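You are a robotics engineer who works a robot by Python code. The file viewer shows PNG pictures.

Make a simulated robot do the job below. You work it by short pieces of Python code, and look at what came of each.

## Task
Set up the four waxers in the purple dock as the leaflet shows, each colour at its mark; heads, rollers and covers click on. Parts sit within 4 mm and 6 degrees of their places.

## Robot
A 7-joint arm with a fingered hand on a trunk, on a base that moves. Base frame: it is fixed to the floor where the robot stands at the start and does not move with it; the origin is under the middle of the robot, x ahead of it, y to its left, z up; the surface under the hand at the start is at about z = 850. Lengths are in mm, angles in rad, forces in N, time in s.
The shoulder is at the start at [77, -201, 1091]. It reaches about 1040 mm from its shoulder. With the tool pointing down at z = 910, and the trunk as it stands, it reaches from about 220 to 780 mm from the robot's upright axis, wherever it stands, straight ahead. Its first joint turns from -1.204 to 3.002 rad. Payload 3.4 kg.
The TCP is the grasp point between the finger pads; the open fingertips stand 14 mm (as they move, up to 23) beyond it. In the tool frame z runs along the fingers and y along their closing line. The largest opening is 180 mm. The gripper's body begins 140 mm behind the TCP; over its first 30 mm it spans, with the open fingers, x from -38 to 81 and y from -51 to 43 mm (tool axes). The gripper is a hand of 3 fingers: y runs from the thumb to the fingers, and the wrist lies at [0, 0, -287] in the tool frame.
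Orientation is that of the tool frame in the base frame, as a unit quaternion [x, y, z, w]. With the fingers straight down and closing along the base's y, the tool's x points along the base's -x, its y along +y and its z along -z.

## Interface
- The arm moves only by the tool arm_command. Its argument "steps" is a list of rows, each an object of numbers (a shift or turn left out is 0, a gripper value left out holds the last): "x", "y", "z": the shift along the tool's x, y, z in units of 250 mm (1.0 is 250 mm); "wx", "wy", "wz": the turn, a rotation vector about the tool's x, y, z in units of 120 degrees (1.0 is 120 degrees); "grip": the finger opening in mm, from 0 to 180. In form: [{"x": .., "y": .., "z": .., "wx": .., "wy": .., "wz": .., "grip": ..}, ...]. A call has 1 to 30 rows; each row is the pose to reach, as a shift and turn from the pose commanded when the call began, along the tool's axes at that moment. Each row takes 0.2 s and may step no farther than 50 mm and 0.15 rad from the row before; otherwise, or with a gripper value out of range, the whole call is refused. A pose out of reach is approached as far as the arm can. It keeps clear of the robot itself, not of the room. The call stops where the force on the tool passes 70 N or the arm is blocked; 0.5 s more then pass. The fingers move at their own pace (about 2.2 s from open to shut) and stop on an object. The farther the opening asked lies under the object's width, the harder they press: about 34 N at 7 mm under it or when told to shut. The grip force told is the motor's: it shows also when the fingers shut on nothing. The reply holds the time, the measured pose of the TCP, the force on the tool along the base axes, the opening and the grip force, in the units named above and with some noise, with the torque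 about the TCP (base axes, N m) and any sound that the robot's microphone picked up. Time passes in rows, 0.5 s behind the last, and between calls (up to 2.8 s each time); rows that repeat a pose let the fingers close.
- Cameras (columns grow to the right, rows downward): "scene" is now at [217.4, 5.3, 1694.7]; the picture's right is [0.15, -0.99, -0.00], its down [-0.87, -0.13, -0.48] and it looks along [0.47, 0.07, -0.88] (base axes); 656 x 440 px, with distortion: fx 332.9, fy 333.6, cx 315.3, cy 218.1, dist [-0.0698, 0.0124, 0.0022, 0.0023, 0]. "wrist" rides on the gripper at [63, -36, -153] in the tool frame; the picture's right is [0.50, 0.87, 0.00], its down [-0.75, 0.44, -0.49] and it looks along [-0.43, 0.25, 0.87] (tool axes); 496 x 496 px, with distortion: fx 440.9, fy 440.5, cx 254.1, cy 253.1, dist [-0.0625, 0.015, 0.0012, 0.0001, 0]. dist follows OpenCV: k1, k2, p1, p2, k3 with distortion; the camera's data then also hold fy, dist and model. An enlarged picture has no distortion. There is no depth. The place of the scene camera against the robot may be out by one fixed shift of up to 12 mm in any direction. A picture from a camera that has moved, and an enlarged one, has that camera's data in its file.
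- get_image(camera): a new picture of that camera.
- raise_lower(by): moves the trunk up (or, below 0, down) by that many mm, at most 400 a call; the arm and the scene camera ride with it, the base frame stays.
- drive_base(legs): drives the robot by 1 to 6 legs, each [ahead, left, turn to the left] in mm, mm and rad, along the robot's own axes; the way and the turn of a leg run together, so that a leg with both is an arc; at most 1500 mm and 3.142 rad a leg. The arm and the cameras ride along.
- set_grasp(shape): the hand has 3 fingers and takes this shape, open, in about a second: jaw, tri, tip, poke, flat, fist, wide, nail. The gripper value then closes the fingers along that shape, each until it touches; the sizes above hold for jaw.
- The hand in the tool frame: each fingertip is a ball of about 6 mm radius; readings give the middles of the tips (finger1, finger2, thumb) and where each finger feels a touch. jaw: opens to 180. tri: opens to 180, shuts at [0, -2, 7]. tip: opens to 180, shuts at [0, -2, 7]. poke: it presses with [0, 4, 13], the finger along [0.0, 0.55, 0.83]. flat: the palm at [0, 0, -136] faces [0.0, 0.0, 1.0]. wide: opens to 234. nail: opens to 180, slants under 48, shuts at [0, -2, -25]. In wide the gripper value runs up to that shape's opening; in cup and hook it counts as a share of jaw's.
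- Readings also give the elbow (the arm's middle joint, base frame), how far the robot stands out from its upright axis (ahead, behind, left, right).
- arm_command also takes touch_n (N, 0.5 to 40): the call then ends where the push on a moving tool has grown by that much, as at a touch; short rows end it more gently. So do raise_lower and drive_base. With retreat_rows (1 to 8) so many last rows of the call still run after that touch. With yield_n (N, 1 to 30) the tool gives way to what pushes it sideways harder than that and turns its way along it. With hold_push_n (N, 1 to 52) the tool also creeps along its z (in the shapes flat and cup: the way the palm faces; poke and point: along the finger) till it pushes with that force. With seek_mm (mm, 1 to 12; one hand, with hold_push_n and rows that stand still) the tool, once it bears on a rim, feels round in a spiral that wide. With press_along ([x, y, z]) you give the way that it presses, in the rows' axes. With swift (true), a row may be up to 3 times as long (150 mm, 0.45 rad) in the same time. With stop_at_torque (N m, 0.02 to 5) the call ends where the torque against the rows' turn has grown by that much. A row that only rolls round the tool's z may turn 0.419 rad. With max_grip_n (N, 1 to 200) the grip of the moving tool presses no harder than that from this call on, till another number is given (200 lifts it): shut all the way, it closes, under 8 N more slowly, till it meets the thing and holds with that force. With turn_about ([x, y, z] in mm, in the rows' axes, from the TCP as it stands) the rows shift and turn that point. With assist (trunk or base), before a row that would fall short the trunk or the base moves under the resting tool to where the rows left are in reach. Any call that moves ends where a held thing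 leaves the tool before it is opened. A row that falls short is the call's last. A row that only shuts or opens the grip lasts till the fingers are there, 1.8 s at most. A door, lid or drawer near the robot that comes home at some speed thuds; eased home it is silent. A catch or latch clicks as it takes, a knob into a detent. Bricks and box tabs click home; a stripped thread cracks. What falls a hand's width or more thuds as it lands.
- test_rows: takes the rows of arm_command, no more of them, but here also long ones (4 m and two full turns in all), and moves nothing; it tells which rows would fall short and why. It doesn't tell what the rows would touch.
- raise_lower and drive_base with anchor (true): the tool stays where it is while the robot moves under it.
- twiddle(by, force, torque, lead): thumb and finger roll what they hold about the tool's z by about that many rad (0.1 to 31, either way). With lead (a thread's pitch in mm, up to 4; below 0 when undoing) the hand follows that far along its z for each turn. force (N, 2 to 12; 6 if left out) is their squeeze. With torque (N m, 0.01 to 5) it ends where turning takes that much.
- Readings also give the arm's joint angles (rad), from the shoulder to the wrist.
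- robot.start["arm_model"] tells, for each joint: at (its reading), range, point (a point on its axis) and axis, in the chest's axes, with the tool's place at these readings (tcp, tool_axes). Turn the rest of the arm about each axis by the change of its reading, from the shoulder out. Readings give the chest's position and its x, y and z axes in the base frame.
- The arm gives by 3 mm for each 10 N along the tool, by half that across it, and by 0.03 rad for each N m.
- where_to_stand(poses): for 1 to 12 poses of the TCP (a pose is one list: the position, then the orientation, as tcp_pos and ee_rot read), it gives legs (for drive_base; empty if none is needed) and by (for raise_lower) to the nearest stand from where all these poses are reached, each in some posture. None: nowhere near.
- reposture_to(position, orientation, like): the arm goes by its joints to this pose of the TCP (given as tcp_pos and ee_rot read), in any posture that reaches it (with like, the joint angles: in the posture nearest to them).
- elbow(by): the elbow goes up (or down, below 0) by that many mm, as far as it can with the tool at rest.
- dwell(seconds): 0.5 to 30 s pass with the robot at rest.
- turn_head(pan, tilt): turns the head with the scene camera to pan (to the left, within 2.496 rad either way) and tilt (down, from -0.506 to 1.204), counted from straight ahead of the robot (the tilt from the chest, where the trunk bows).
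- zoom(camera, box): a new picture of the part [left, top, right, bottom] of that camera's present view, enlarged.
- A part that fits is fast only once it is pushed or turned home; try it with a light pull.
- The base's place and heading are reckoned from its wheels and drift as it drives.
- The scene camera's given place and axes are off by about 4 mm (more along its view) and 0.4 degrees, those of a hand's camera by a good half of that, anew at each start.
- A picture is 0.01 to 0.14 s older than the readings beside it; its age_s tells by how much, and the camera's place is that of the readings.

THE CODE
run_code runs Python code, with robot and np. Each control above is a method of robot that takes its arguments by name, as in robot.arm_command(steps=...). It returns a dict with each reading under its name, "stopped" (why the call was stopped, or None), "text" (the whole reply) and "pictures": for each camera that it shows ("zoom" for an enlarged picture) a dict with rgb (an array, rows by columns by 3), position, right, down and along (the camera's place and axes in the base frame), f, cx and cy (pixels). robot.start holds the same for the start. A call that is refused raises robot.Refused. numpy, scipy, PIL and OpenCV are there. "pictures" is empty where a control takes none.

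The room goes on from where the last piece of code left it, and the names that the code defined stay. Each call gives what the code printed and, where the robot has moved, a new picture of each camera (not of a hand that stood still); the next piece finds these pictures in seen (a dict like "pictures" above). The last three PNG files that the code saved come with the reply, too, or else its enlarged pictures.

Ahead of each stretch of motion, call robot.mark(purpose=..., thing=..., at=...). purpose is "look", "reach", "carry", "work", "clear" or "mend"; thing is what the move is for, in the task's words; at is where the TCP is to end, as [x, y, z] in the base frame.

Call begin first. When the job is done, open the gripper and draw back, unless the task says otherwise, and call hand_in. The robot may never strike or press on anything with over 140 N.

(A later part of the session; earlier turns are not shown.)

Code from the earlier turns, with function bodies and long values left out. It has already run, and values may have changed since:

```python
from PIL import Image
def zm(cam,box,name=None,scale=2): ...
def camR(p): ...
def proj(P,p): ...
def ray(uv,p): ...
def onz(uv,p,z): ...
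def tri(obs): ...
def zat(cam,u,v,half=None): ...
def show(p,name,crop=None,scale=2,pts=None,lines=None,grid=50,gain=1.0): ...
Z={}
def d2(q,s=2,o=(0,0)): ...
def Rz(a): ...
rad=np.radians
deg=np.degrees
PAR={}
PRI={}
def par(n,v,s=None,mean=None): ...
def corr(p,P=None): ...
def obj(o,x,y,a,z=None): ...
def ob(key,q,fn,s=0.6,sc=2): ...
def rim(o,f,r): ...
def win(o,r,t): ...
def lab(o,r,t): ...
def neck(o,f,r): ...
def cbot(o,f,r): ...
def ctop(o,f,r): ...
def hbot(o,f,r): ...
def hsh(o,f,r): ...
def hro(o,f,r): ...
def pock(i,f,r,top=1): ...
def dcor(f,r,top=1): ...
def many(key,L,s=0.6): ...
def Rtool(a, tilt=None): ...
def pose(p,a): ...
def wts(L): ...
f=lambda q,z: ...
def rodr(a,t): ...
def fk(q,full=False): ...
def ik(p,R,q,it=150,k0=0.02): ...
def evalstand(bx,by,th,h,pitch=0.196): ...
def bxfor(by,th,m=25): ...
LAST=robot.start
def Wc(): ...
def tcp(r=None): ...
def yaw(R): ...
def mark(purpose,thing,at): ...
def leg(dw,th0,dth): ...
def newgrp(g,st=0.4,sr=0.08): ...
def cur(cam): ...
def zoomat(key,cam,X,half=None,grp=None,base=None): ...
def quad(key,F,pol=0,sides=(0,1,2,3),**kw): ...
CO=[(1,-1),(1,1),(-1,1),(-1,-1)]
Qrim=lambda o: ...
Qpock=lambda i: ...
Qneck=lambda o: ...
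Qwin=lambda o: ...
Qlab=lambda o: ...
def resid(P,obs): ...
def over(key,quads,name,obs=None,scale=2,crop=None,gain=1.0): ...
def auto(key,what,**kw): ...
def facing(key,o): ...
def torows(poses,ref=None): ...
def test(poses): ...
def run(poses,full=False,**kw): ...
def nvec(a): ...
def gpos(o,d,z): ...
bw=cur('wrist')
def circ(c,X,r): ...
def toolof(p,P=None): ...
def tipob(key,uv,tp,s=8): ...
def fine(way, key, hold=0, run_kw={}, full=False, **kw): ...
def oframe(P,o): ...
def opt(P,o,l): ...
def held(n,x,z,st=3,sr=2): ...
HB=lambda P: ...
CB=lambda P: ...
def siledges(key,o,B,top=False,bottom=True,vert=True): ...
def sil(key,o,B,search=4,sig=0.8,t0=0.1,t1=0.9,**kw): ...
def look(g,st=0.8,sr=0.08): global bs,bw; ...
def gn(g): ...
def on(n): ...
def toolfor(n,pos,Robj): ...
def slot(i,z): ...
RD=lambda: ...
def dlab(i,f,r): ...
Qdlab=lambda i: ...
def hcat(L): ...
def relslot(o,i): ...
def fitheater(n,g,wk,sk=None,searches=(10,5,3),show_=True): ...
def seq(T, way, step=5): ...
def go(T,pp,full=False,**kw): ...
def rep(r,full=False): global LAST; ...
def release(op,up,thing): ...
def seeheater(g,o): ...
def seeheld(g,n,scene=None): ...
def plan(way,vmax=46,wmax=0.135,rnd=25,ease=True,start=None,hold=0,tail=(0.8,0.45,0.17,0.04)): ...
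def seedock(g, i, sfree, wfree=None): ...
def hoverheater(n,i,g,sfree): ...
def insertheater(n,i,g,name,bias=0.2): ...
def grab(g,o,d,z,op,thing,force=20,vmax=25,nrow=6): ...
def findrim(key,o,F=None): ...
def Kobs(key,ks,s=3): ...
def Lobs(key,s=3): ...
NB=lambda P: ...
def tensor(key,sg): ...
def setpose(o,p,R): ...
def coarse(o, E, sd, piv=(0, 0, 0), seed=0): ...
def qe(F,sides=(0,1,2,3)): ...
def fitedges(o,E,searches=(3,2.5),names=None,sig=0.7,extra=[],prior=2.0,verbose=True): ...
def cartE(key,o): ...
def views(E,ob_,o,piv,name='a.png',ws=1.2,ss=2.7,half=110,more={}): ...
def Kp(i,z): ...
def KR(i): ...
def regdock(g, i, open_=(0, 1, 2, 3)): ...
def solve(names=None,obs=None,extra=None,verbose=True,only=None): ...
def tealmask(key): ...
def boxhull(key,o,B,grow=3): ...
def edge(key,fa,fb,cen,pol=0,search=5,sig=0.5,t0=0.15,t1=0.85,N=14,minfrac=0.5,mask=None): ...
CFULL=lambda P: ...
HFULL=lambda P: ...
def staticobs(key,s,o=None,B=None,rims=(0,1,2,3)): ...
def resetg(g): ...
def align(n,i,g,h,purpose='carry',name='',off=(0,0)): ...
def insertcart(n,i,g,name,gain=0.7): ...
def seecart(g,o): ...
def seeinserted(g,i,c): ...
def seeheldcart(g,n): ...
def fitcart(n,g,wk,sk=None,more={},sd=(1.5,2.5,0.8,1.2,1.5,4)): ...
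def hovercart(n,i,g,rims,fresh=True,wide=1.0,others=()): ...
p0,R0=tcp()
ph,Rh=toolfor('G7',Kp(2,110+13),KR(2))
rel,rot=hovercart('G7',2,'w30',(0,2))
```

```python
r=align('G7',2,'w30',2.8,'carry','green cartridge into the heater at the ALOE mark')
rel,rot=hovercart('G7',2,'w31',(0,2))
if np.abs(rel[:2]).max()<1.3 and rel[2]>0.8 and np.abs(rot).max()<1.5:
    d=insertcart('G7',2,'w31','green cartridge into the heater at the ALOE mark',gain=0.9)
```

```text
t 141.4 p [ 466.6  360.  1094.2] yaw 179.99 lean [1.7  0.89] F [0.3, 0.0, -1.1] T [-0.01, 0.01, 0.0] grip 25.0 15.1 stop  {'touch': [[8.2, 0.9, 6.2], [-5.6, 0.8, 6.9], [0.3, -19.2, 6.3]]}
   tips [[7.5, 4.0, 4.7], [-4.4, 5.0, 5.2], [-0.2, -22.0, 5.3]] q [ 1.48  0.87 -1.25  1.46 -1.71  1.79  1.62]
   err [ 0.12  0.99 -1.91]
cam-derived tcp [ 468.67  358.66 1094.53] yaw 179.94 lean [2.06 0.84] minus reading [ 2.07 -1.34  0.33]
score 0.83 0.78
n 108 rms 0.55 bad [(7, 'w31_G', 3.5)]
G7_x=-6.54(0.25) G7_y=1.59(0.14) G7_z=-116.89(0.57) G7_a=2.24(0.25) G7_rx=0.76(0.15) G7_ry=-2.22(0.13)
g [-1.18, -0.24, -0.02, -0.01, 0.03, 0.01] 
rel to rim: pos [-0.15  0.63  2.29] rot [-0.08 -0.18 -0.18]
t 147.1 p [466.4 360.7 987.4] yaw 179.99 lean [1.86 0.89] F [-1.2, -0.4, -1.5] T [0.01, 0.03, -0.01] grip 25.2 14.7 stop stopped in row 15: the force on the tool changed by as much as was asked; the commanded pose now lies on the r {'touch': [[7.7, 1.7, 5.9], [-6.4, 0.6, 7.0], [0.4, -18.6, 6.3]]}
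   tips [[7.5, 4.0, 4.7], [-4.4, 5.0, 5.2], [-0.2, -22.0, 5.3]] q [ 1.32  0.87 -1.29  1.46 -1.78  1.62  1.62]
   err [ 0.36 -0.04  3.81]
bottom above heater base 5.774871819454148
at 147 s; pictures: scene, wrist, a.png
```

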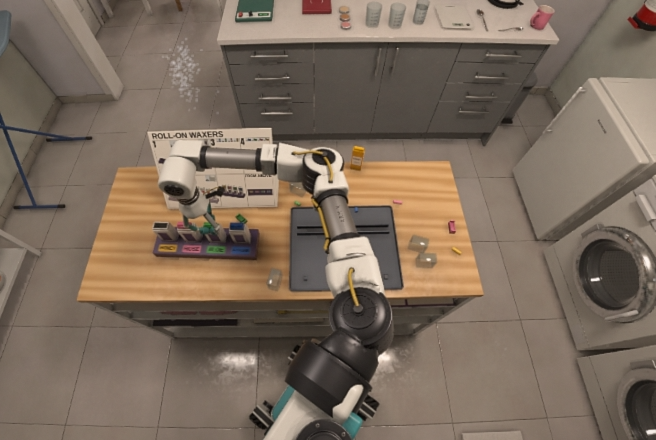

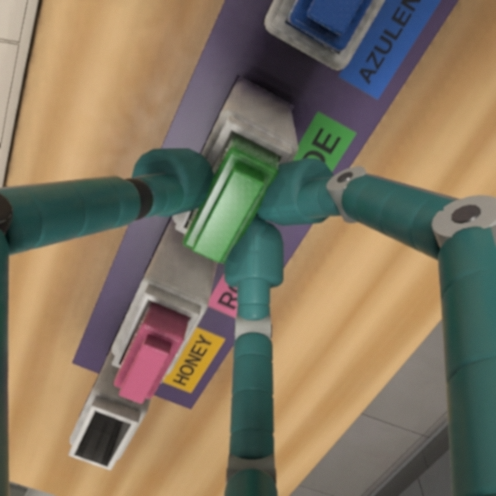

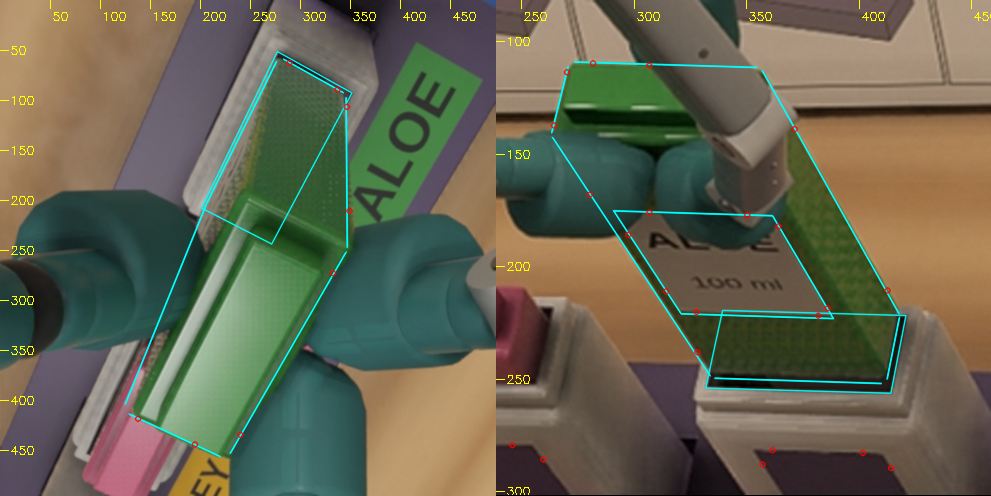

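```python
p0,R0=tcp()
release(50,45,'green cartridge in its heater')
g=gpos('Cy',5.5,1017); mark('reach','yellow HONEY cartridge',gpos('Cy',5.5,968))
r=run(plan([(p0+[0,0,38],None,50),(p0+[20,-30,56],Rtool(179),50),(g+[-25,30,18],PAR['Cy_a'],52),(g,None,52)],rnd=35))
seecart('w32','Cy')
```

```text
t 148.6 p [466.4 360.6 987. ] yaw 179.99 lean [1.86 0.89] F [0.7, -0.4, 0.2] T [0.01, -0.01, -0.01] grip 49.8 0.0 stop  {'mean force': [0.07, 0.12, 0.38]}
   tips [[27.5, 14.9, 6.5], [-27.4, 15.9, 8.5], [0.5, -32.1, 7.0]] q [ 1.32  0.87 -1.29  1.46 -1.78  1.61  1.62]
t 152.5 p [ 837.3 -114.6 1017.6] yaw 170.18 lean [0.09 0.07] F [0.2, 0.0, 1.0] T [0.02, 0.01, -0.03] grip 51.9 0.1 stop  
   tips [[28.0, 16.0, 6.9], [-27.4, 15.9, 8.5], [0.5, -32.1, 7.0]] q [ 1.15  1.51 -1.14  0.72 -1.6   1.55  0.42]
   err [3.02 1.01 0.6 ] [ 0.07 -0.09  0.19]
cam-derived tcp [ 837.04 -115.64 1017.44] yaw 170.18 lean [0.13 0.  ] minus reading [-0.26 -1.04 -0.16]
score 0.95
n 16 rms 1.32 bad []
Cy_x=842.22(0.06) Cy_y=-116.91(0.15) Cy_a=170.13(0.19)
at 153 s; pictures: scene, wrist, a.png
```

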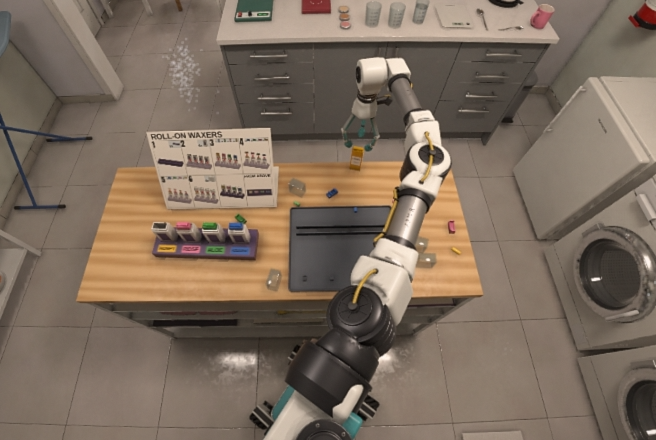

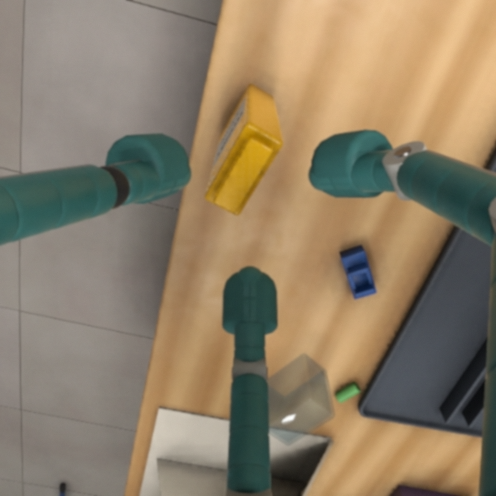

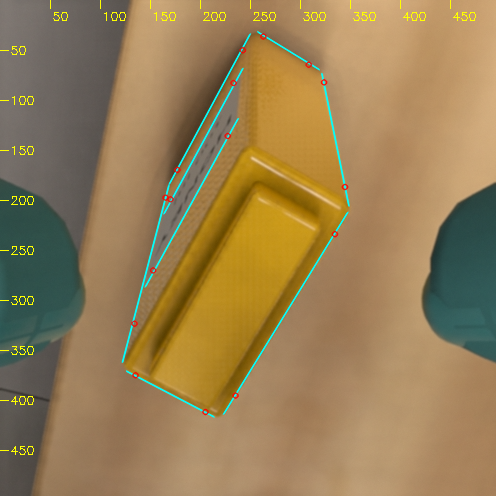

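```python
for k,X,h in (('hb',(712,-33,862),41),('rg',(658,92,858),41),('c1',(718,95,880),55)): zoomat('w32_'+k,'wrist',X,h,'w32',bw)
r=grab('w32','Cy',5.5,967.5,50,'yellow HONEY cartridge',force=13)
held('G8',-2,-114); PAR['G8_ry']=-2.5; o=seeheldcart('w33','G8')
if abs(PAR['G8_z']+114)<3 and all(t is not None for t in LAST['touch']):
    PAR['G8_z']-=2.2; PAR['G8_x']-=2.5; PAR['G8_ry']+=0.4
    p0,R0=tcp(); ph,Rh=toolfor('G8',Kp(0,110+13),KR(0))
    mark('carry','yellow cartridge into the heater at the HONEY mark',ph-[0,0,115])
    r=run(plan([(p0+[0,0,50],None),(p0+[-60,55,120],None),([600,170,1140],Rh),(ph+[50,-60,34],Rh),(ph+[6,-5,14],Rh),(ph,Rh)],rnd=35,hold=1))
    rel,rot=hovercart('G8',0,'w34',(0,),wide=1.5)
```

```text
t 154.2 p [ 836.9 -114.8  965.4] yaw 170.18 lean [ 0.07 -0.09] F [0.2, -0.7, -0.1] T [0.02, -0.01, 0.03] grip 50.6 0.1 stop  
   tips [[28.0, 16.0, 6.9], [-27.4, 15.9, 8.5], [0.5, -32.1, 7.0]] q [ 1.03  1.49 -1.18  0.69 -1.48  1.43  0.41]
   err [-0.17  0.13 -1.1 ]
t 156.6 p [ 835.7 -115.7  966.2] yaw 170.18 lean [ 0.07 -0.09] F [-0.4, -0.6, 0.8] T [-0.02, 0.0, -0.02] grip 21.0 8.6 stop  {'mean force': [-0.06, -0.03, 0.15], 'touch': [[7.7, 1.4, 8.9], None, [-0.5, -18.9, 7.8]]}
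   tips [[7.3, 5.8, 8.5], [-17.3, 8.7, 8.0], [-0.6, -24.0, 8.1]] q [ 1.03  1.49 -1.18  0.69 -1.48  1.43  0.41]
cam-derived tcp [ 837.16 -116.46  965.79] yaw 170.18 lean [ 0.14 -0.04] minus reading [ 1.46 -0.76 -0.41]
score 0.85 0.87
n 12 rms 0.98 bad []
G8_x=-4.85(0.13) G8_y=-2.12(0.15) G8_z=-116.35(0.71) G8_a=-2.10(0.21) G8_rx=0.00(0.18) G8_ry=-2.40(0.09)
at 157 s; pictures: scene, wrist, a.png
```

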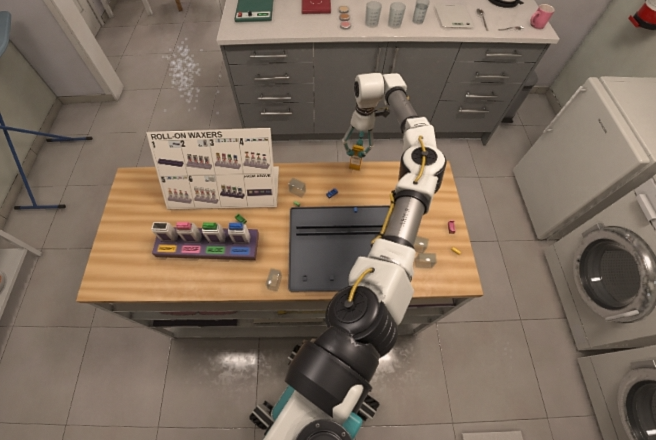

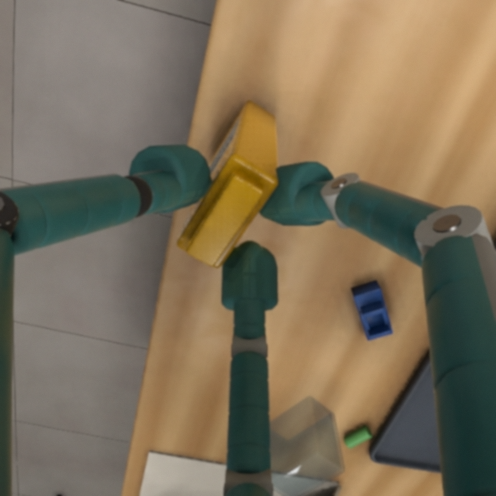

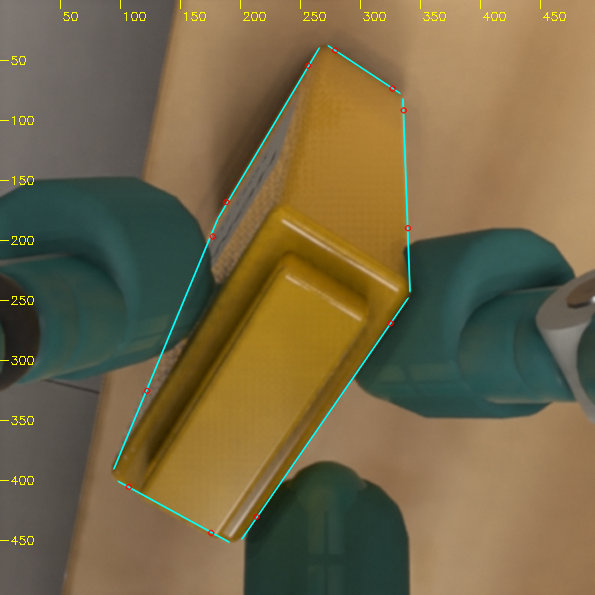

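```python
r=rep(robot.dwell(seconds=0.9))
o=seeheldcart('w33','G8')
```

```text
t 157.5 p [ 836.1 -115.2  964.8] yaw 170.18 lean [ 0.07 -0.09] F [0.4, 0.2, 0.5] T [0.0, 0.02, 0.0] grip 21.1 13.0 stop  {'mean force': [-0.01, 0.08, 0.35], 'touch': [[-0.2, 3.9, 7.3], [-6.1, 2.3, 4.4], [-1.3, -17.7, 6.9]]}
   tips [[0.3, 7.0, 6.5], [-7.7, 4.2, 4.9], [0.3, -20.4, 7.1]] q [ 1.03  1.49 -1.18  0.69 -1.48  1.43  0.41]
cam-derived tcp [ 837.37 -115.22  965.52] yaw 170.25 lean [ 0.14 -0.01] minus reading [ 1.27 -0.02  0.72]
score 0.76 0.81
n 14 rms 1.0 bad []
G8_x=-3.23(0.12) G8_y=-3.25(0.13) G8_z=-111.98(0.51) G8_a=-11.13(0.21) G8_rx=-0.27(0.14) G8_ry=-3.49(0.08)
at 157 s; pictures: scene, wrist, a.png
```

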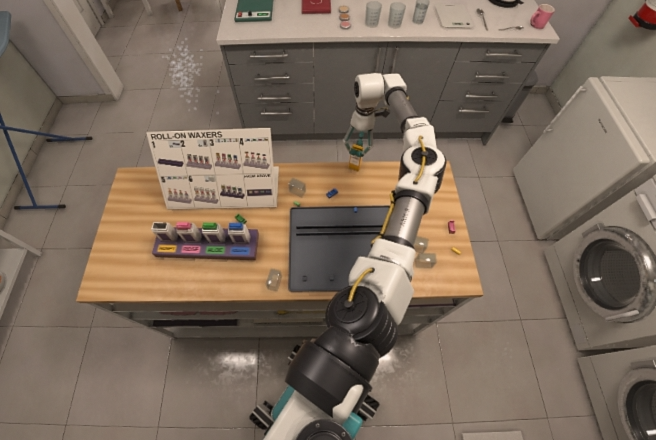

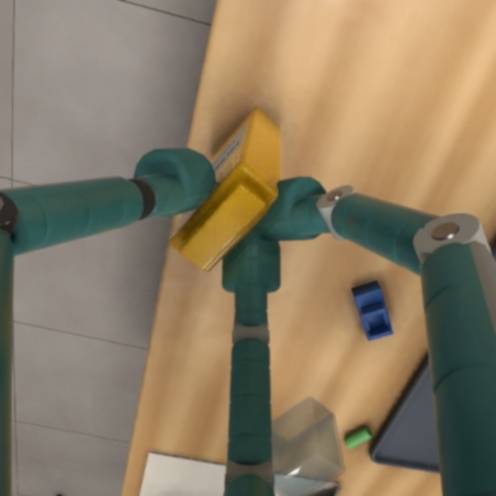

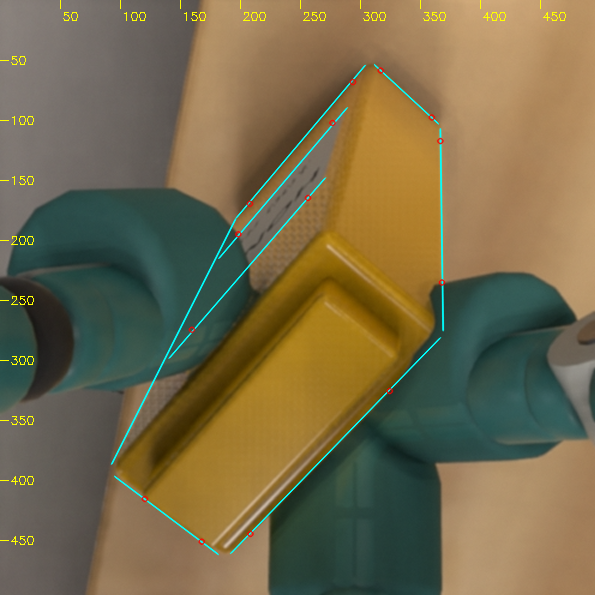

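```python
PAR['G8_z']=-115.5; PAR['G8_x']-=2.5; PAR['G8_ry']+=0.8
p0,R0=tcp(); ph,Rh=toolfor('G8',Kp(0,110+13),KR(0))
mark('carry','yellow cartridge into the heater at the HONEY mark',ph-[0,0,115])
r=run(plan([(p0+[0,0,50],None),(p0+[-60,55,120],None),([600,170,1140],Rh),(ph+[50,-60,34],Rh),(ph+[6,-5,14],Rh),(ph,Rh)],rnd=35,hold=1))
rel,rot=hovercart('G8',0,'w34',(0,),wide=1.5)
```

```text
t 162.3 p [ 458.8  527.9 1107.2] yaw 193.48 lean [2.29 0.68] F [0.4, -0.2, -0.7] T [0.01, 0.02, -0.01] grip 21.1 13.1 stop  {'touch': [[1.7, 0.5, 8.2], [-5.8, 0.0, 5.6], [-1.2, -20.8, 7.8]]}
   tips [[0.8, 5.0, 6.2], [-8.9, 2.8, 4.4], [0.1, -23.5, 7.2]] q [ 1.58  0.38 -1.25  0.75 -1.85  1.76  1.15]
   err [-1.08  1.6   3.89] [0.32 0.39 0.01]
cam-derived tcp [ 460.57  526.69 1109.07] yaw 193.43 lean [2.5  0.64] minus reading [ 1.77 -1.21  1.87]
score 0.78 0.79
n 94 rms 0.8 bad [(4, 'w34_G', 4.0)]
G8_x=-6.57(0.10) G8_y=-0.83(0.13) G8_z=-113.44(0.47) G8_a=-9.89(0.17) G8_rx=1.62(0.14) G8_ry=-2.60(0.07)
g [-0.3, 0.39, -1.58, -0.06, -0.06, 0.05] 
rel to rim: pos [-1.52  0.93 18.65] rot [1.61 0.33 1.15]
at 162 s; pictures: scene, wrist, a.png
```

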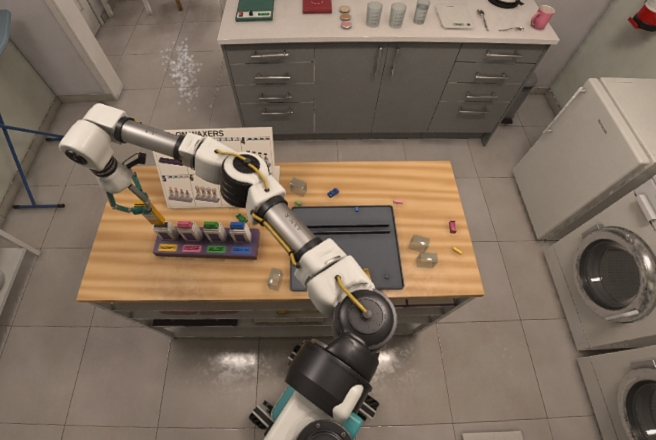

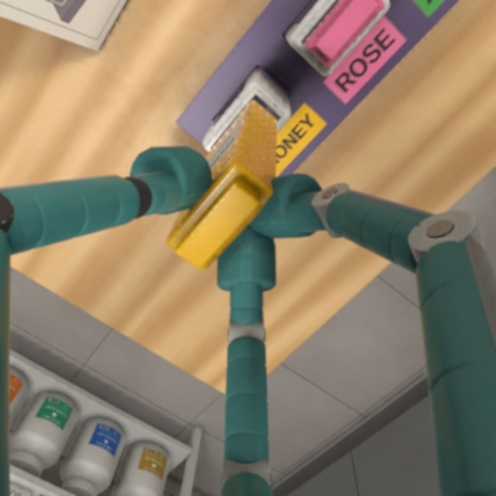

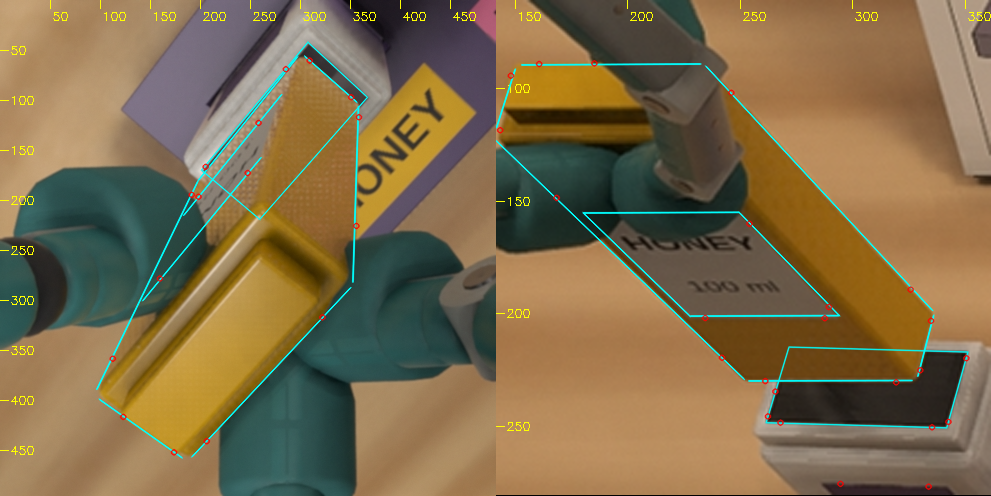

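```python
r=align('G8',0,'w34',3.5,'carry','yellow cartridge into the heater at the HONEY mark')
rel,rot=hovercart('G8',0,'w35',(0,))
if np.abs(rel[:2]).max()<1.2 and rel[2]>0.8 and np.abs(rot).max()<1.5:
    d=insertcart('G8',0,'w35','yellow cartridge into the heater at the HONEY mark',gain=0.9)
```

```text
t 163.4 p [ 457.6  524.7 1092.5] yaw 192.40 lean [2.06 2.02] F [0.4, 0.8, -1.2] T [-0.02, 0.0, -0.02] grip 21.1 12.9 stop  {'touch': [[1.2, 0.5, 7.6], [-5.5, -0.4, 5.6], [-1.1, -20.5, 7.6]]}
   tips [[0.8, 5.0, 6.2], [-8.9, 2.8, 4.4], [0.1, -23.5, 7.2]] q [ 1.54  0.42 -1.25  0.82 -1.85  1.73  1.2 ]
   err [-0.33 -1.13  0.51]
cam-derived tcp [ 459.08  524.33 1091.24] yaw 192.53 lean [2.18 2.03] minus reading [ 1.48 -0.37 -1.26]
score 0.79 0.79
n 82 rms 0.84 bad [(14, 'Sw35', 3.1), (16, 'Sw35', 3.5), (17, 'Sw35', 3.4)]
G8_x=-6.55(0.10) G8_y=-0.54(0.13) G8_z=-113.08(0.49) G8_a=-9.99(0.18) G8_rx=1.69(0.14) G8_ry=-2.68(0.07)
g [0.01, 0.02, -0.79, -0.06, -0.06, -0.01] 
rel to rim: pos [0.19 1.37 1.92] rot [ 0.26 -0.02  0.11]
at 163 s; pictures: scene, wrist, a.png
```

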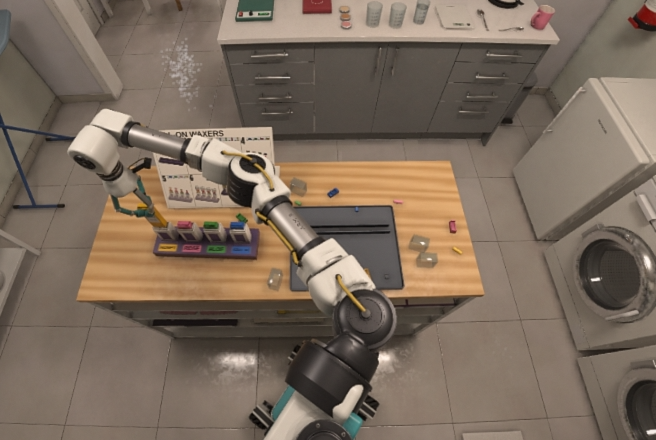

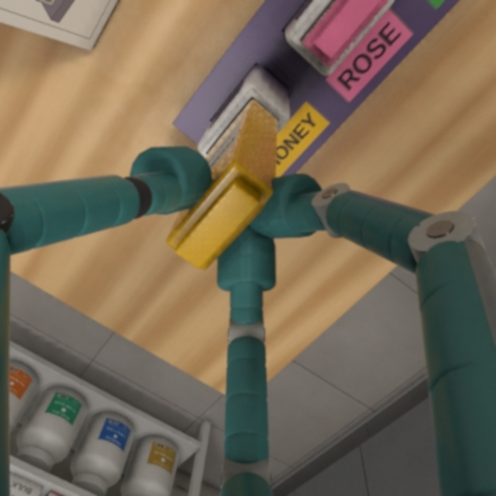

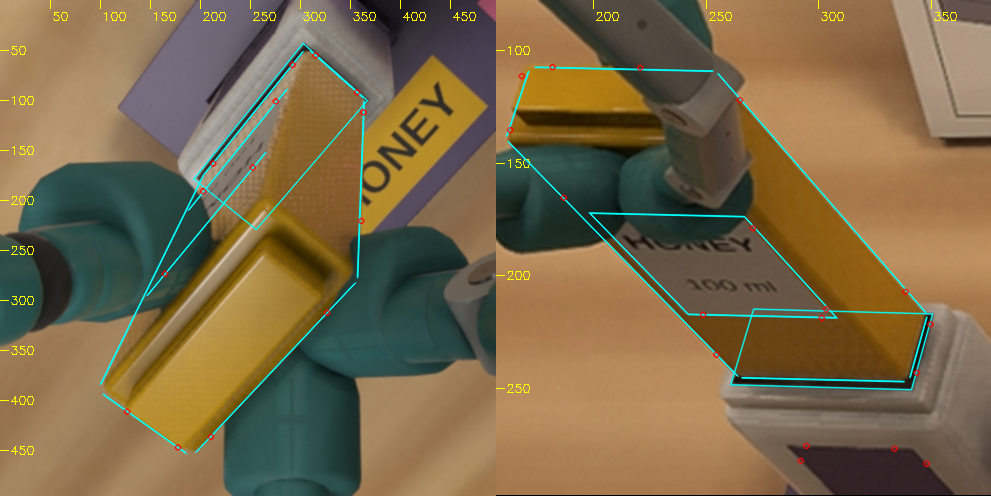

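```python
d=insertcart('G8',0,'w35','yellow cartridge into the heater at the HONEY mark',gain=1.0)
ims=[]
for k in ('w16_hg','w32_hb','w13_hp'): ims.append(show(Z[k],None,scale=1,gain=1.3))
Image.fromarray(hcat(ims)).save('a.png')
```

```text
t 168.9 p [458.8 524.9 989.7] yaw 191.97 lean [2.02 2.49] F [0.0, -0.2, 0.0] T [0.0, 0.0, -0.01] grip 21.6 12.7 stop stopped in row 15: the force on the tool changed by as much as was asked; the commanded pose now lies on the r {'touch': [[0.7, 1.3, 8.0], [-6.9, 0.3, 5.2], [-0.5, -19.5, 5.6]]}
   tips [[0.8, 5.0, 6.2], [-9.2, 3.0, 4.4], [0.1, -23.5, 7.2]] q [ 1.4   0.43 -1.27  0.83 -1.87  1.58  1.21]
   err [ 1.09 -0.68  7.44]
bottom above heater base 9.409627756083665
at 169 s; pictures: scene, wrist, a.png
```

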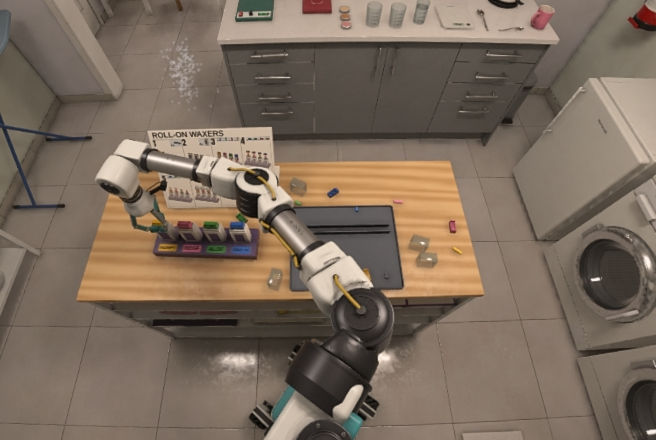

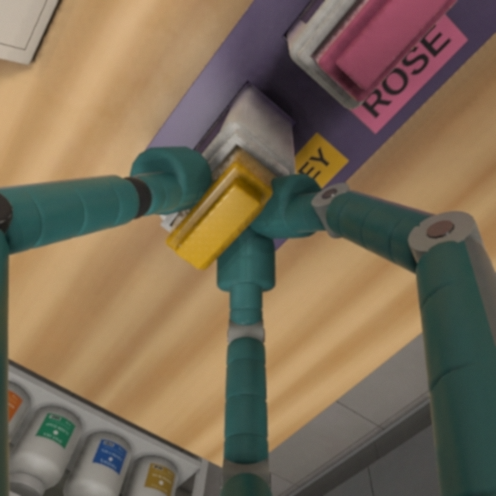

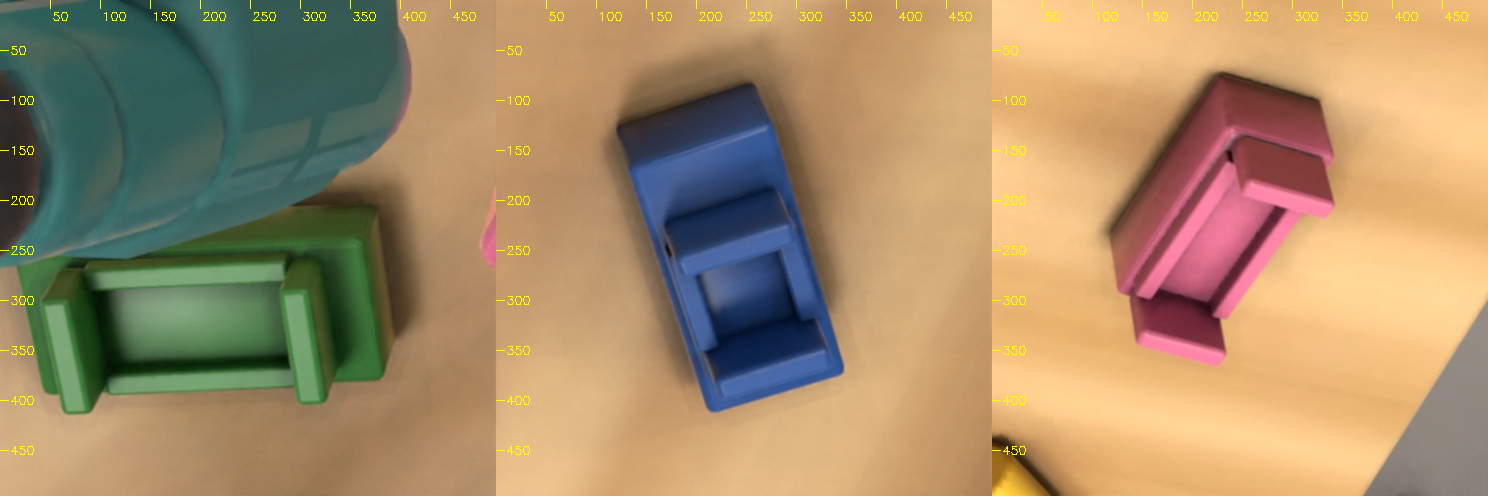

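```python
for n,v in dict(bW=43,bT=20,bH=11,eT=3.5,eW=16,eH=23,rT=2.5,rO=16,rH=15).items(): par(n,v,3)
par('bR',1.0,0.3); par('eR',0.6,0.2)
for c,v in dict(y=35,p=35,g=25,b=16).items(): par('L'+c,v,4)
def HBOX(c):
    B=[lambda P:(np.array([-P['bT']/2,-P['bW']/2,0]),np.array([P['bT']/2,P['bW']/2,P['bH']]),P['bR'])]
    B+=[lambda P:(np.array([-P['eW']/2,P['L'+c]/2,P['bH']-1]),np.array([P['eW']/2,P['L'+c]/2+P['eT'],P['eH']]),P['eR']),
        lambda P:(np.array([-P['eW']/2,-P['L'+c]/2-P['eT'],P['bH']-1]),np.array([P['eW']/2,-P['L'+c]/2,P['eH']]),P['eR']),
        lambda P:(np.array([P['rO']/2-P['rT'],-P['L'+c]/2,P['bH']-1]),np.array([P['rO']/2,P['L'+c]/2,P['rH']]),0.3),
        lambda P:(np.array([-P['rO']/2,-P['L'+c]/2,P['bH']-1]),np.array([-P['rO']/2+P['rT'],P['L'+c]/2,P['rH']]),0.3)]
    return B
def hidden(X,cam,boxes):
    h=np.zeros(len(X),bool); d=cam-X; d/=np.linalg.norm(d,axis=1,keepdims=True); d=np.where(np.abs(d)<1e-9,1e-9,d)
    for lo,hi in boxes:
        t1=(lo-X)/d; t2=(hi-X)/d; tn=np.minimum(t1,t2).max(1); tf=np.maximum(t1,t2).min(1); h|=(tf>np.maximum(tn,0.05))
    return h
def boxedges(key,o,BS,crease=True,nobottom=(),occ=[],usemask=True):
    p,R=oframe(PAR,o); c=corr(Z[key]); cam=R.T@(c['position']-p); out=[]; vals=[B(PAR) for B in BS]; m=tealmask(key) if usemask else None
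    for bi,B in enumerate(BS):
        E=siledges(key,o,B,top=True,bottom=(bi==0 and bi not in nobottom)); lo,hi,rb=vals[bi]
        if crease and cam[2]>hi[2]:
            for a in (0,1):
                for s in (0,1):
                    if (cam[a]-(lo[a],hi[a])[s])*(2*s-1)>0.08*abs(cam[2]):
                        def mk(end,B=B,a=a,s=s):
                            def fn(P):
                                lo,hi,rb=B(P); q=np.zeros(3); q[a]=(lo[a]+.3*rb,hi[a]-.3*rb)[s]; q[1-a]=(lo[1-a]+rb,hi[1-a]-rb)[end]; q[2]=hi[2]-.3*rb; return opt(P,o,q)
                            return fn
                        E.append((mk(0),mk(1)))
        others=[(v[0],v[1]) for j,v in enumerate(vals) if j!=bi]+[(v[0],v[1]) for v in [b(PAR) for b in occ]]
        for fa,fb in E:
            ts=np.linspace(0,1,25); W=fa(PAR)+ts[:,None]*(fb(PAR)-fa(PAR)); ok=~hidden((W-p)@R,cam,others)
            if m is not None and usemask=='all':
                ii=np.clip(np.round(proj(W,c)).astype(int),0,np.array(m.shape[::-1])-1); ok&=~m[ii[:,1],ii[:,0]]
            d=np.diff(np.r_[0,ok.astype(int),0])
            for s,e in zip(np.where(d==1)[0],np.where(d==-1)[0]):
                if np.linalg.norm(W[e-1]-W[s])>2.2:
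                    out.append(tuple((lambda P,t=t,fa=fa,fb=fb:fa(P)*(1-t)+fb(P)*t) for t in (ts[s],ts[e-1])))
    return out
def inithead(o,key,u1,u2,z=23):
    c=corr(Z[key]); A,B=onz([u1,u2],c,PAR['zt']+z); m=(A+B)/2; d=B-A
    obj(o,m[0],m[1],(deg(np.arctan2(d[1],d[0]))-90)%360); print(o,m,PAR[o+'_a'],np.linalg.norm(d))
inithead('Bg','w16_hg',(67,358),(305,347)); inithead('Bb','w32_hb',(242,253),(279,372)); inithead('Bp','w13_hp',(293,194),(190,345))
def bp(o,f,r,t): return lambda P:opt(P,o,[f*(P['bT']/2-.3),r*(P['bW']/2-.3),(P['bH']-.3) if t else .3])
def ep(o,c,f,r,outer): return lambda P:opt(P,o,[f*(P['eW']/2-.2),r*(P['L'+c]/2+(P['eT']-.2 if outer else .2)),P['eH']-.2])
def nearest(key,o,c,pts):
    C=[bp(o,f,r,t) for f,r in CO for t in (0,1)]+[ep(o,c,f,r,u) for f,r in CO for u in (0,1)]; uv=proj([f(PAR) for f in C],corr(Z[key])); out=[]
    for q,kind in pts:
        idx={'b':[0,2,4,6],'t':[1,3,5,7],'eo':[9,11,13,15],'ei':[8,10,12,14]}[kind]; j=idx[np.argmin(np.linalg.norm(uv[idx]-q,axis=1))]; out.append((key,np.array(q,float),C[j],2.0))
    return out
oo=nearest('w16_hg','Bg','g',[((378,206),'b'),((360,240),'t'),((383,380),'t'),((396,335),'b'),((45,394),'t'),((283,291),'ei'),((311,290),'eo'),((301,404),'ei'),((327,403),'eo'),((43,303),'eo'),((69,302),'ei'),((65,414),'eo'),((93,412),'ei')])
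oo+=nearest('w32_hb','Bb','b',[((122,127),'b'),((257,85),'b'),((138,170),'t'),((276,124),'t'),((213,410),'t'),((348,371),'t'),((190,276),'ei'),((299,243),'ei'),((228,396),'eo'),((333,363),'eo')])
oo+=nearest('w13_hp','Bp','p',[((228,74),'b'),((327,102),'b'),((118,238),'b'),((342,160),'t'),((131,293),'t'),((342,205),'eo'),((146,343),'eo'),((226,365),'eo'),((250,193),'ei')])
HD=['bW','bT','bH','eT','eW','eH','Lg','Lb','Lp']
solve(HD+on('Bg')+on('Bb')+on('Bp'),oo)
HK=[('w16_hg','Bg','g'),('w32_hb','Bb','b'),('w13_hp','Bp','p')]
for s in (6,4,3):
    EE={k:boxedges(k,o,HBOX(c),usemask='all') for k,o,c in HK}
    oe=sum([edge(k,a,b,lambda P:np.array([0,0,0.]),0,search=s,sig=1.0,t0=0.1,t1=0.9) for k in EE for a,b in EE[k]],[])
    solve(HD+['rT','rO','rH']+on('Bg')+on('Bb')+on('Bp'),oo+oe,verbose=s==3)
Image.fromarray(hcat([over(k,EE[k],None,oe,scale=1.2,gain=1.3,crop=(20,50,440,450)) for k in EE])).save('a.png')
```

```text
Bg [574.29 300.33 875.03] 143.81083574639308 29.29405704767043
Bb [712.18 -30.7  875.03] 41.03678075918279 20.36969434537489
Bp [ 600.78 -468.74  875.03] 90.96708191438631 39.0603326674937
n 32 rms 1.04 bad []
bW=43.38(0.22) bT=19.60(0.17) bH=12.35(0.28) eT=3.65(0.16) eW=15.40(0.15) eH=21.99(0.25) Lg=25.76(0.24) Lb=16.99(0.37) Lp=35.42(0.51) Bg_x=573.98(0.09) Bg_y=300.85(0.14) Bg_a=143.79(0.25) Bb_x=711.84(0.15) Bb_y=-30.27(0.15) Bb_a=40.82(0.28) Bp_x=598.69(0.23) Bp_y=-470.32(0.18) Bp_a=90.19(0.36)
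n 150 rms 1.23 bad []
bW=43.59(0.09) bT=19.64(0.08) bH=12.91(0.15) eT=3.60(0.06) eW=15.60(0.07) eH=22.59(0.13) Lg=25.60(0.11) Lb=17.56(0.14) Lp=35.45(0.17) rT=2.66(0.08) rO=17.15(0.11) rH=15.60(0.15) Bg_x=574.23(0.04) Bg_y=300.77(0.07) Bg_a=143.84(0.12) Bb_x=712.10(0.07) Bb_y=-30.38(0.07) Bb_a=40.88(0.13) Bp_x=599.20(0.13) Bp_y=-469.79(0.09) Bp_a=90.02(0.15)
at 169 s; pictures: a.png
```

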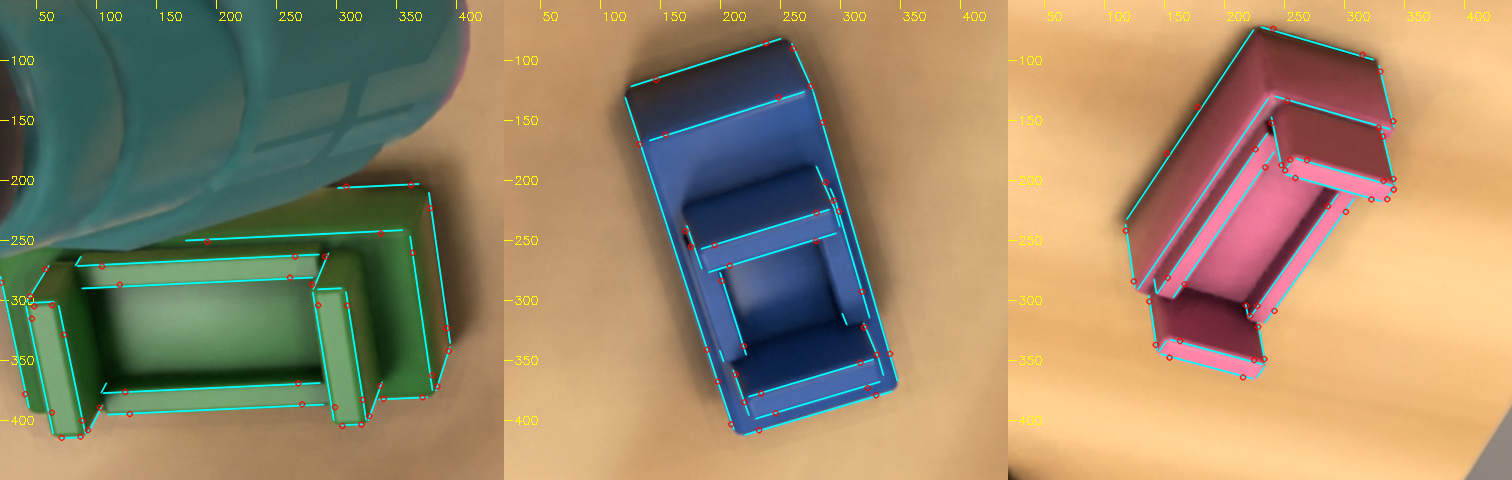

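```python
def fingerplane(key,wkey,pts,az,off=0):
    c=corr(Z[key]); p,R=toolof(Z[wkey]); u=R@np.array([np.cos(rad(az)),np.sin(rad(az)),0]); n=np.cross(u,R[:,2])
    if n@(c['position']-p)<0: n=-n
    out=[]
    for q in pts:
        v=ray(q,c)[0]; t=((p+off*n-c['position'])@n)/(v@n); X=c['position']+t*v-p; out.append([X@u,X@R[:,2]])
    return np.array(out)
print('open 80, finger1 pins',fingerplane('S3_hand','w3_full',d2([(985,350),(940,440)]),30,7),'tip',fingerplane('S3_hand','w3_full',d2([(850,455)]),30))
z=Z['w16_hg']; 
print('w16 thumb side',fingerplane('w16','w16',[(118,185),(150,165)],-90,0))
for o in ('Bg',):
    p=oframe(PAR,o)[0]; print(RD().T@(p-oframe(PAR,'D')[0]), PAR['dD']/2)
c=corr(Z['S2_dockR']); print('leaflet base',onz(d2([(0,88),(1167,66)]),c,PAR['zt']))
show(Z['S5_hy'],'a.png',scale=1.5); show(Z['S5_rb'],'b.png',scale=1.5); show(Z['S5_covR'],'c.png',scale=1.5)
```

```text
open 80, finger1 pins [[ 71.91 -78.8 ]
 [ 67.03 -28.42]] tip [[46.43  4.06]]
w16 thumb side [[ 47.14 -23.3 ]
 [ 42.31   3.32]]
[-105.99  105.58    0.  ] 51.616656093821426
leaflet base [[601.79 541.43 852.03]
 [636.11 174.01 852.03]]
at 169 s; pictures: a.png, b.png, c.png
```

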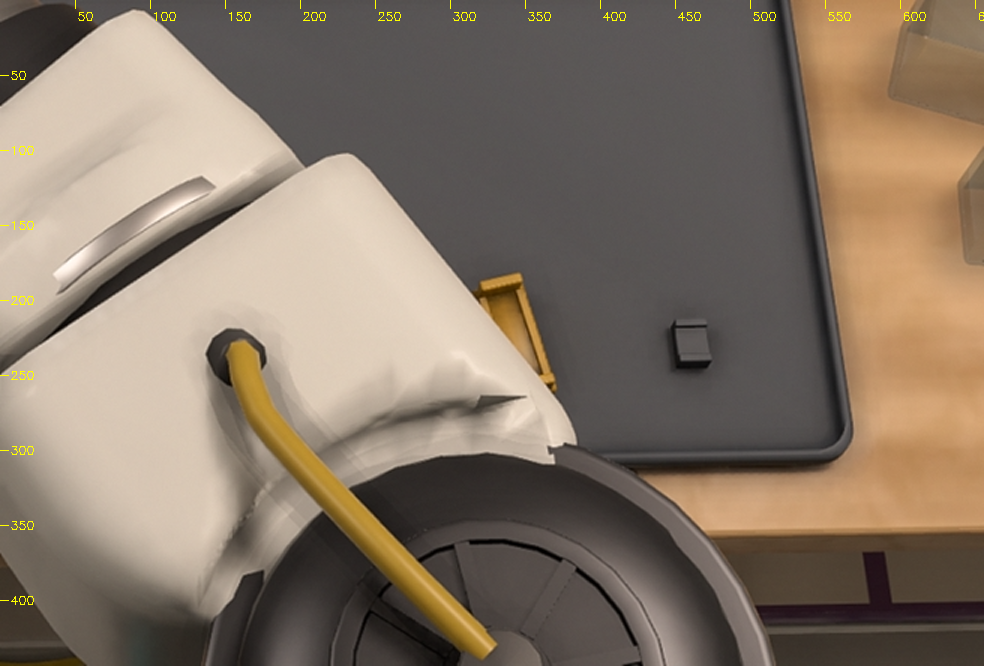

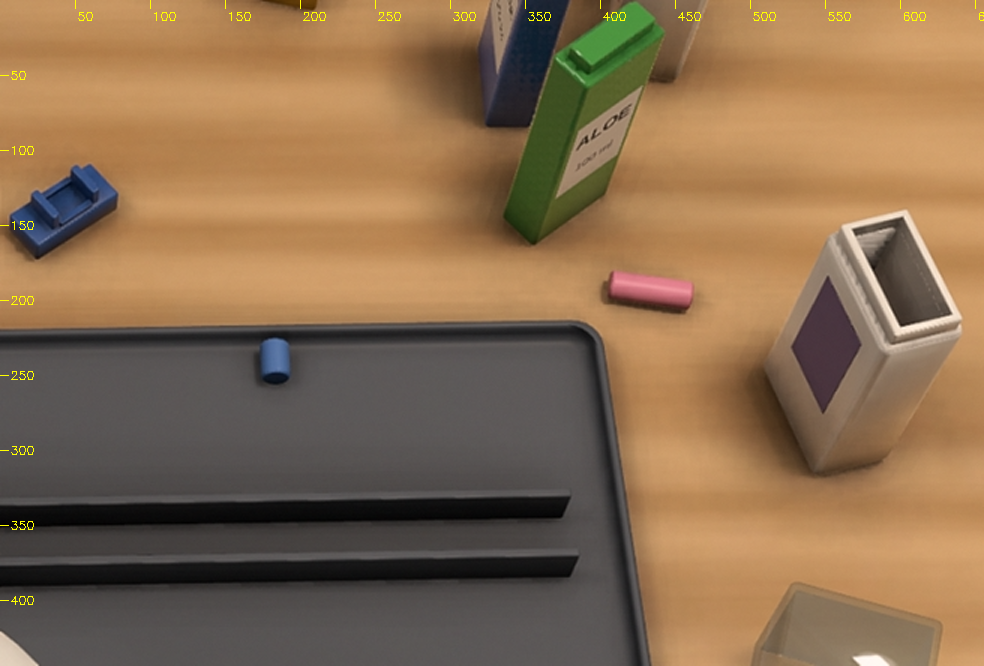

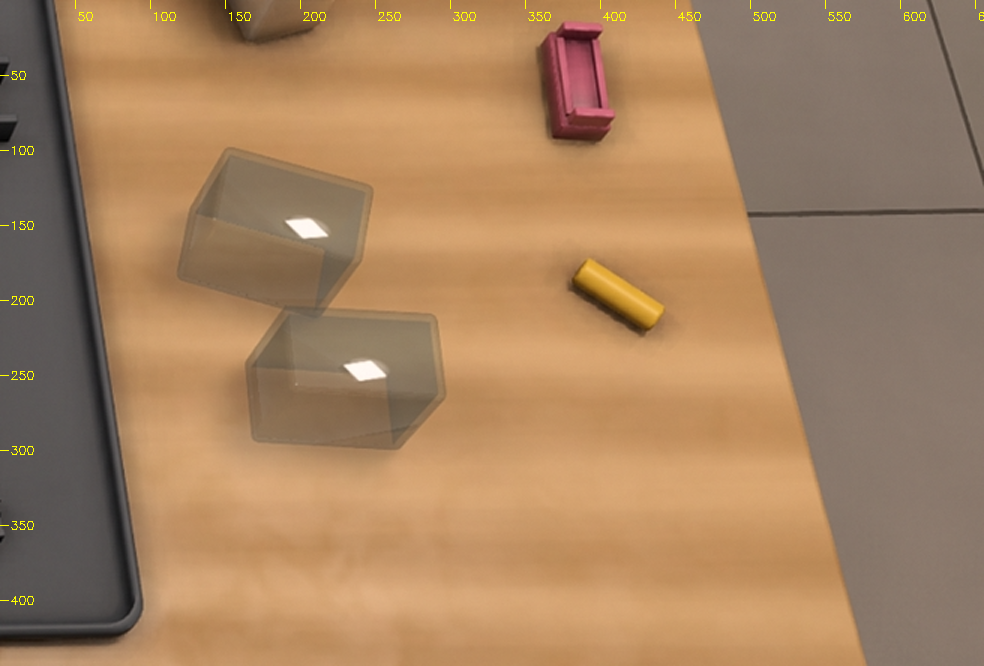

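```python
def seehead(g,o,c,sd=(2,2,0,0,0,2)):
    look(g); k=g+'_B'; zoomat(k,'wrist',opt(PAR,o,[0,0,12]),60,g,bw); mk=lambda:{k:boxedges(k,o,HBOX(c),usemask='all')}
    print('score',coarse(o,mk(),sd)); E=mk(); PRI['g%s_tz'%g]=(0,1.5)
    ob_=fitedges(o,E,searches=(4,3),names=[n for n in on(o) if n[-1]!='z']+['g%s_tz'%g],sig=1.0); print('tz',PAR['g%s_tz'%g]); views(E,ob_,o,[0,0,10],ws=1.2)
p0,R0=tcp()
release(48,45,'yellow cartridge in its heater')
PAR['Bg_a']=323.8
g=gpos('Bg',5.0,912); mark('reach','green head',gpos('Bg',5.0,866.5))
r=run(plan([(p0+[0,0,38],None,48),(p0+[15,-20,58],Rtool(205),46),(g+[-5,12,125],310,46),(g+[0,0,70],324,46),(g,None,46)],rnd=35))
seehead('w36','Bg','g')
```

```text
t 170.5 p [459.1 525.4 989.7] yaw 191.97 lean [2.02 2.49] F [-0.6, 1.0, 0.0] T [-0.01, 0.0, 0.0] grip 49.7 0.1 stop  {'mean force': [-0.06, 0.21, 0.48]}
   tips [[27.9, 16.3, 6.5], [-25.6, 14.6, 7.2], [0.8, -31.4, 6.8]] q [ 1.4   0.43 -1.27  0.83 -1.87  1.58  1.21]
t 175.4 p [578.2 298.  912.9] yaw 323.90 lean [ 0.05 -0.36] F [1.2, -0.1, -0.7] T [0.0, 0.01, 0.03] grip 47.3 0.1 stop  
   tips [[24.9, 14.1, 7.2], [-24.9, 14.6, 6.4], [0.1, -29.1, 6.5]] q [ 1.23  0.99 -1.33  1.25 -1.74  1.46 -1.21]
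   err [-0.07  0.19  0.9 ] [-0.36 -0.05 -0.1 ]
cam-derived tcp [579.07 298.91 912.17] yaw 323.90 lean [-0.02 -0.13] minus reading [ 0.87  0.91 -0.73]
score 0.92
n 44 rms 1.58 bad [(33, 'w36_B', 3.1)]
Bg_x=572.66(0.03) Bg_y=303.55(0.11) Bg_a=324.04(0.12)
tz 0.36398882391524845
at 175 s; pictures: scene, wrist, a.png
```

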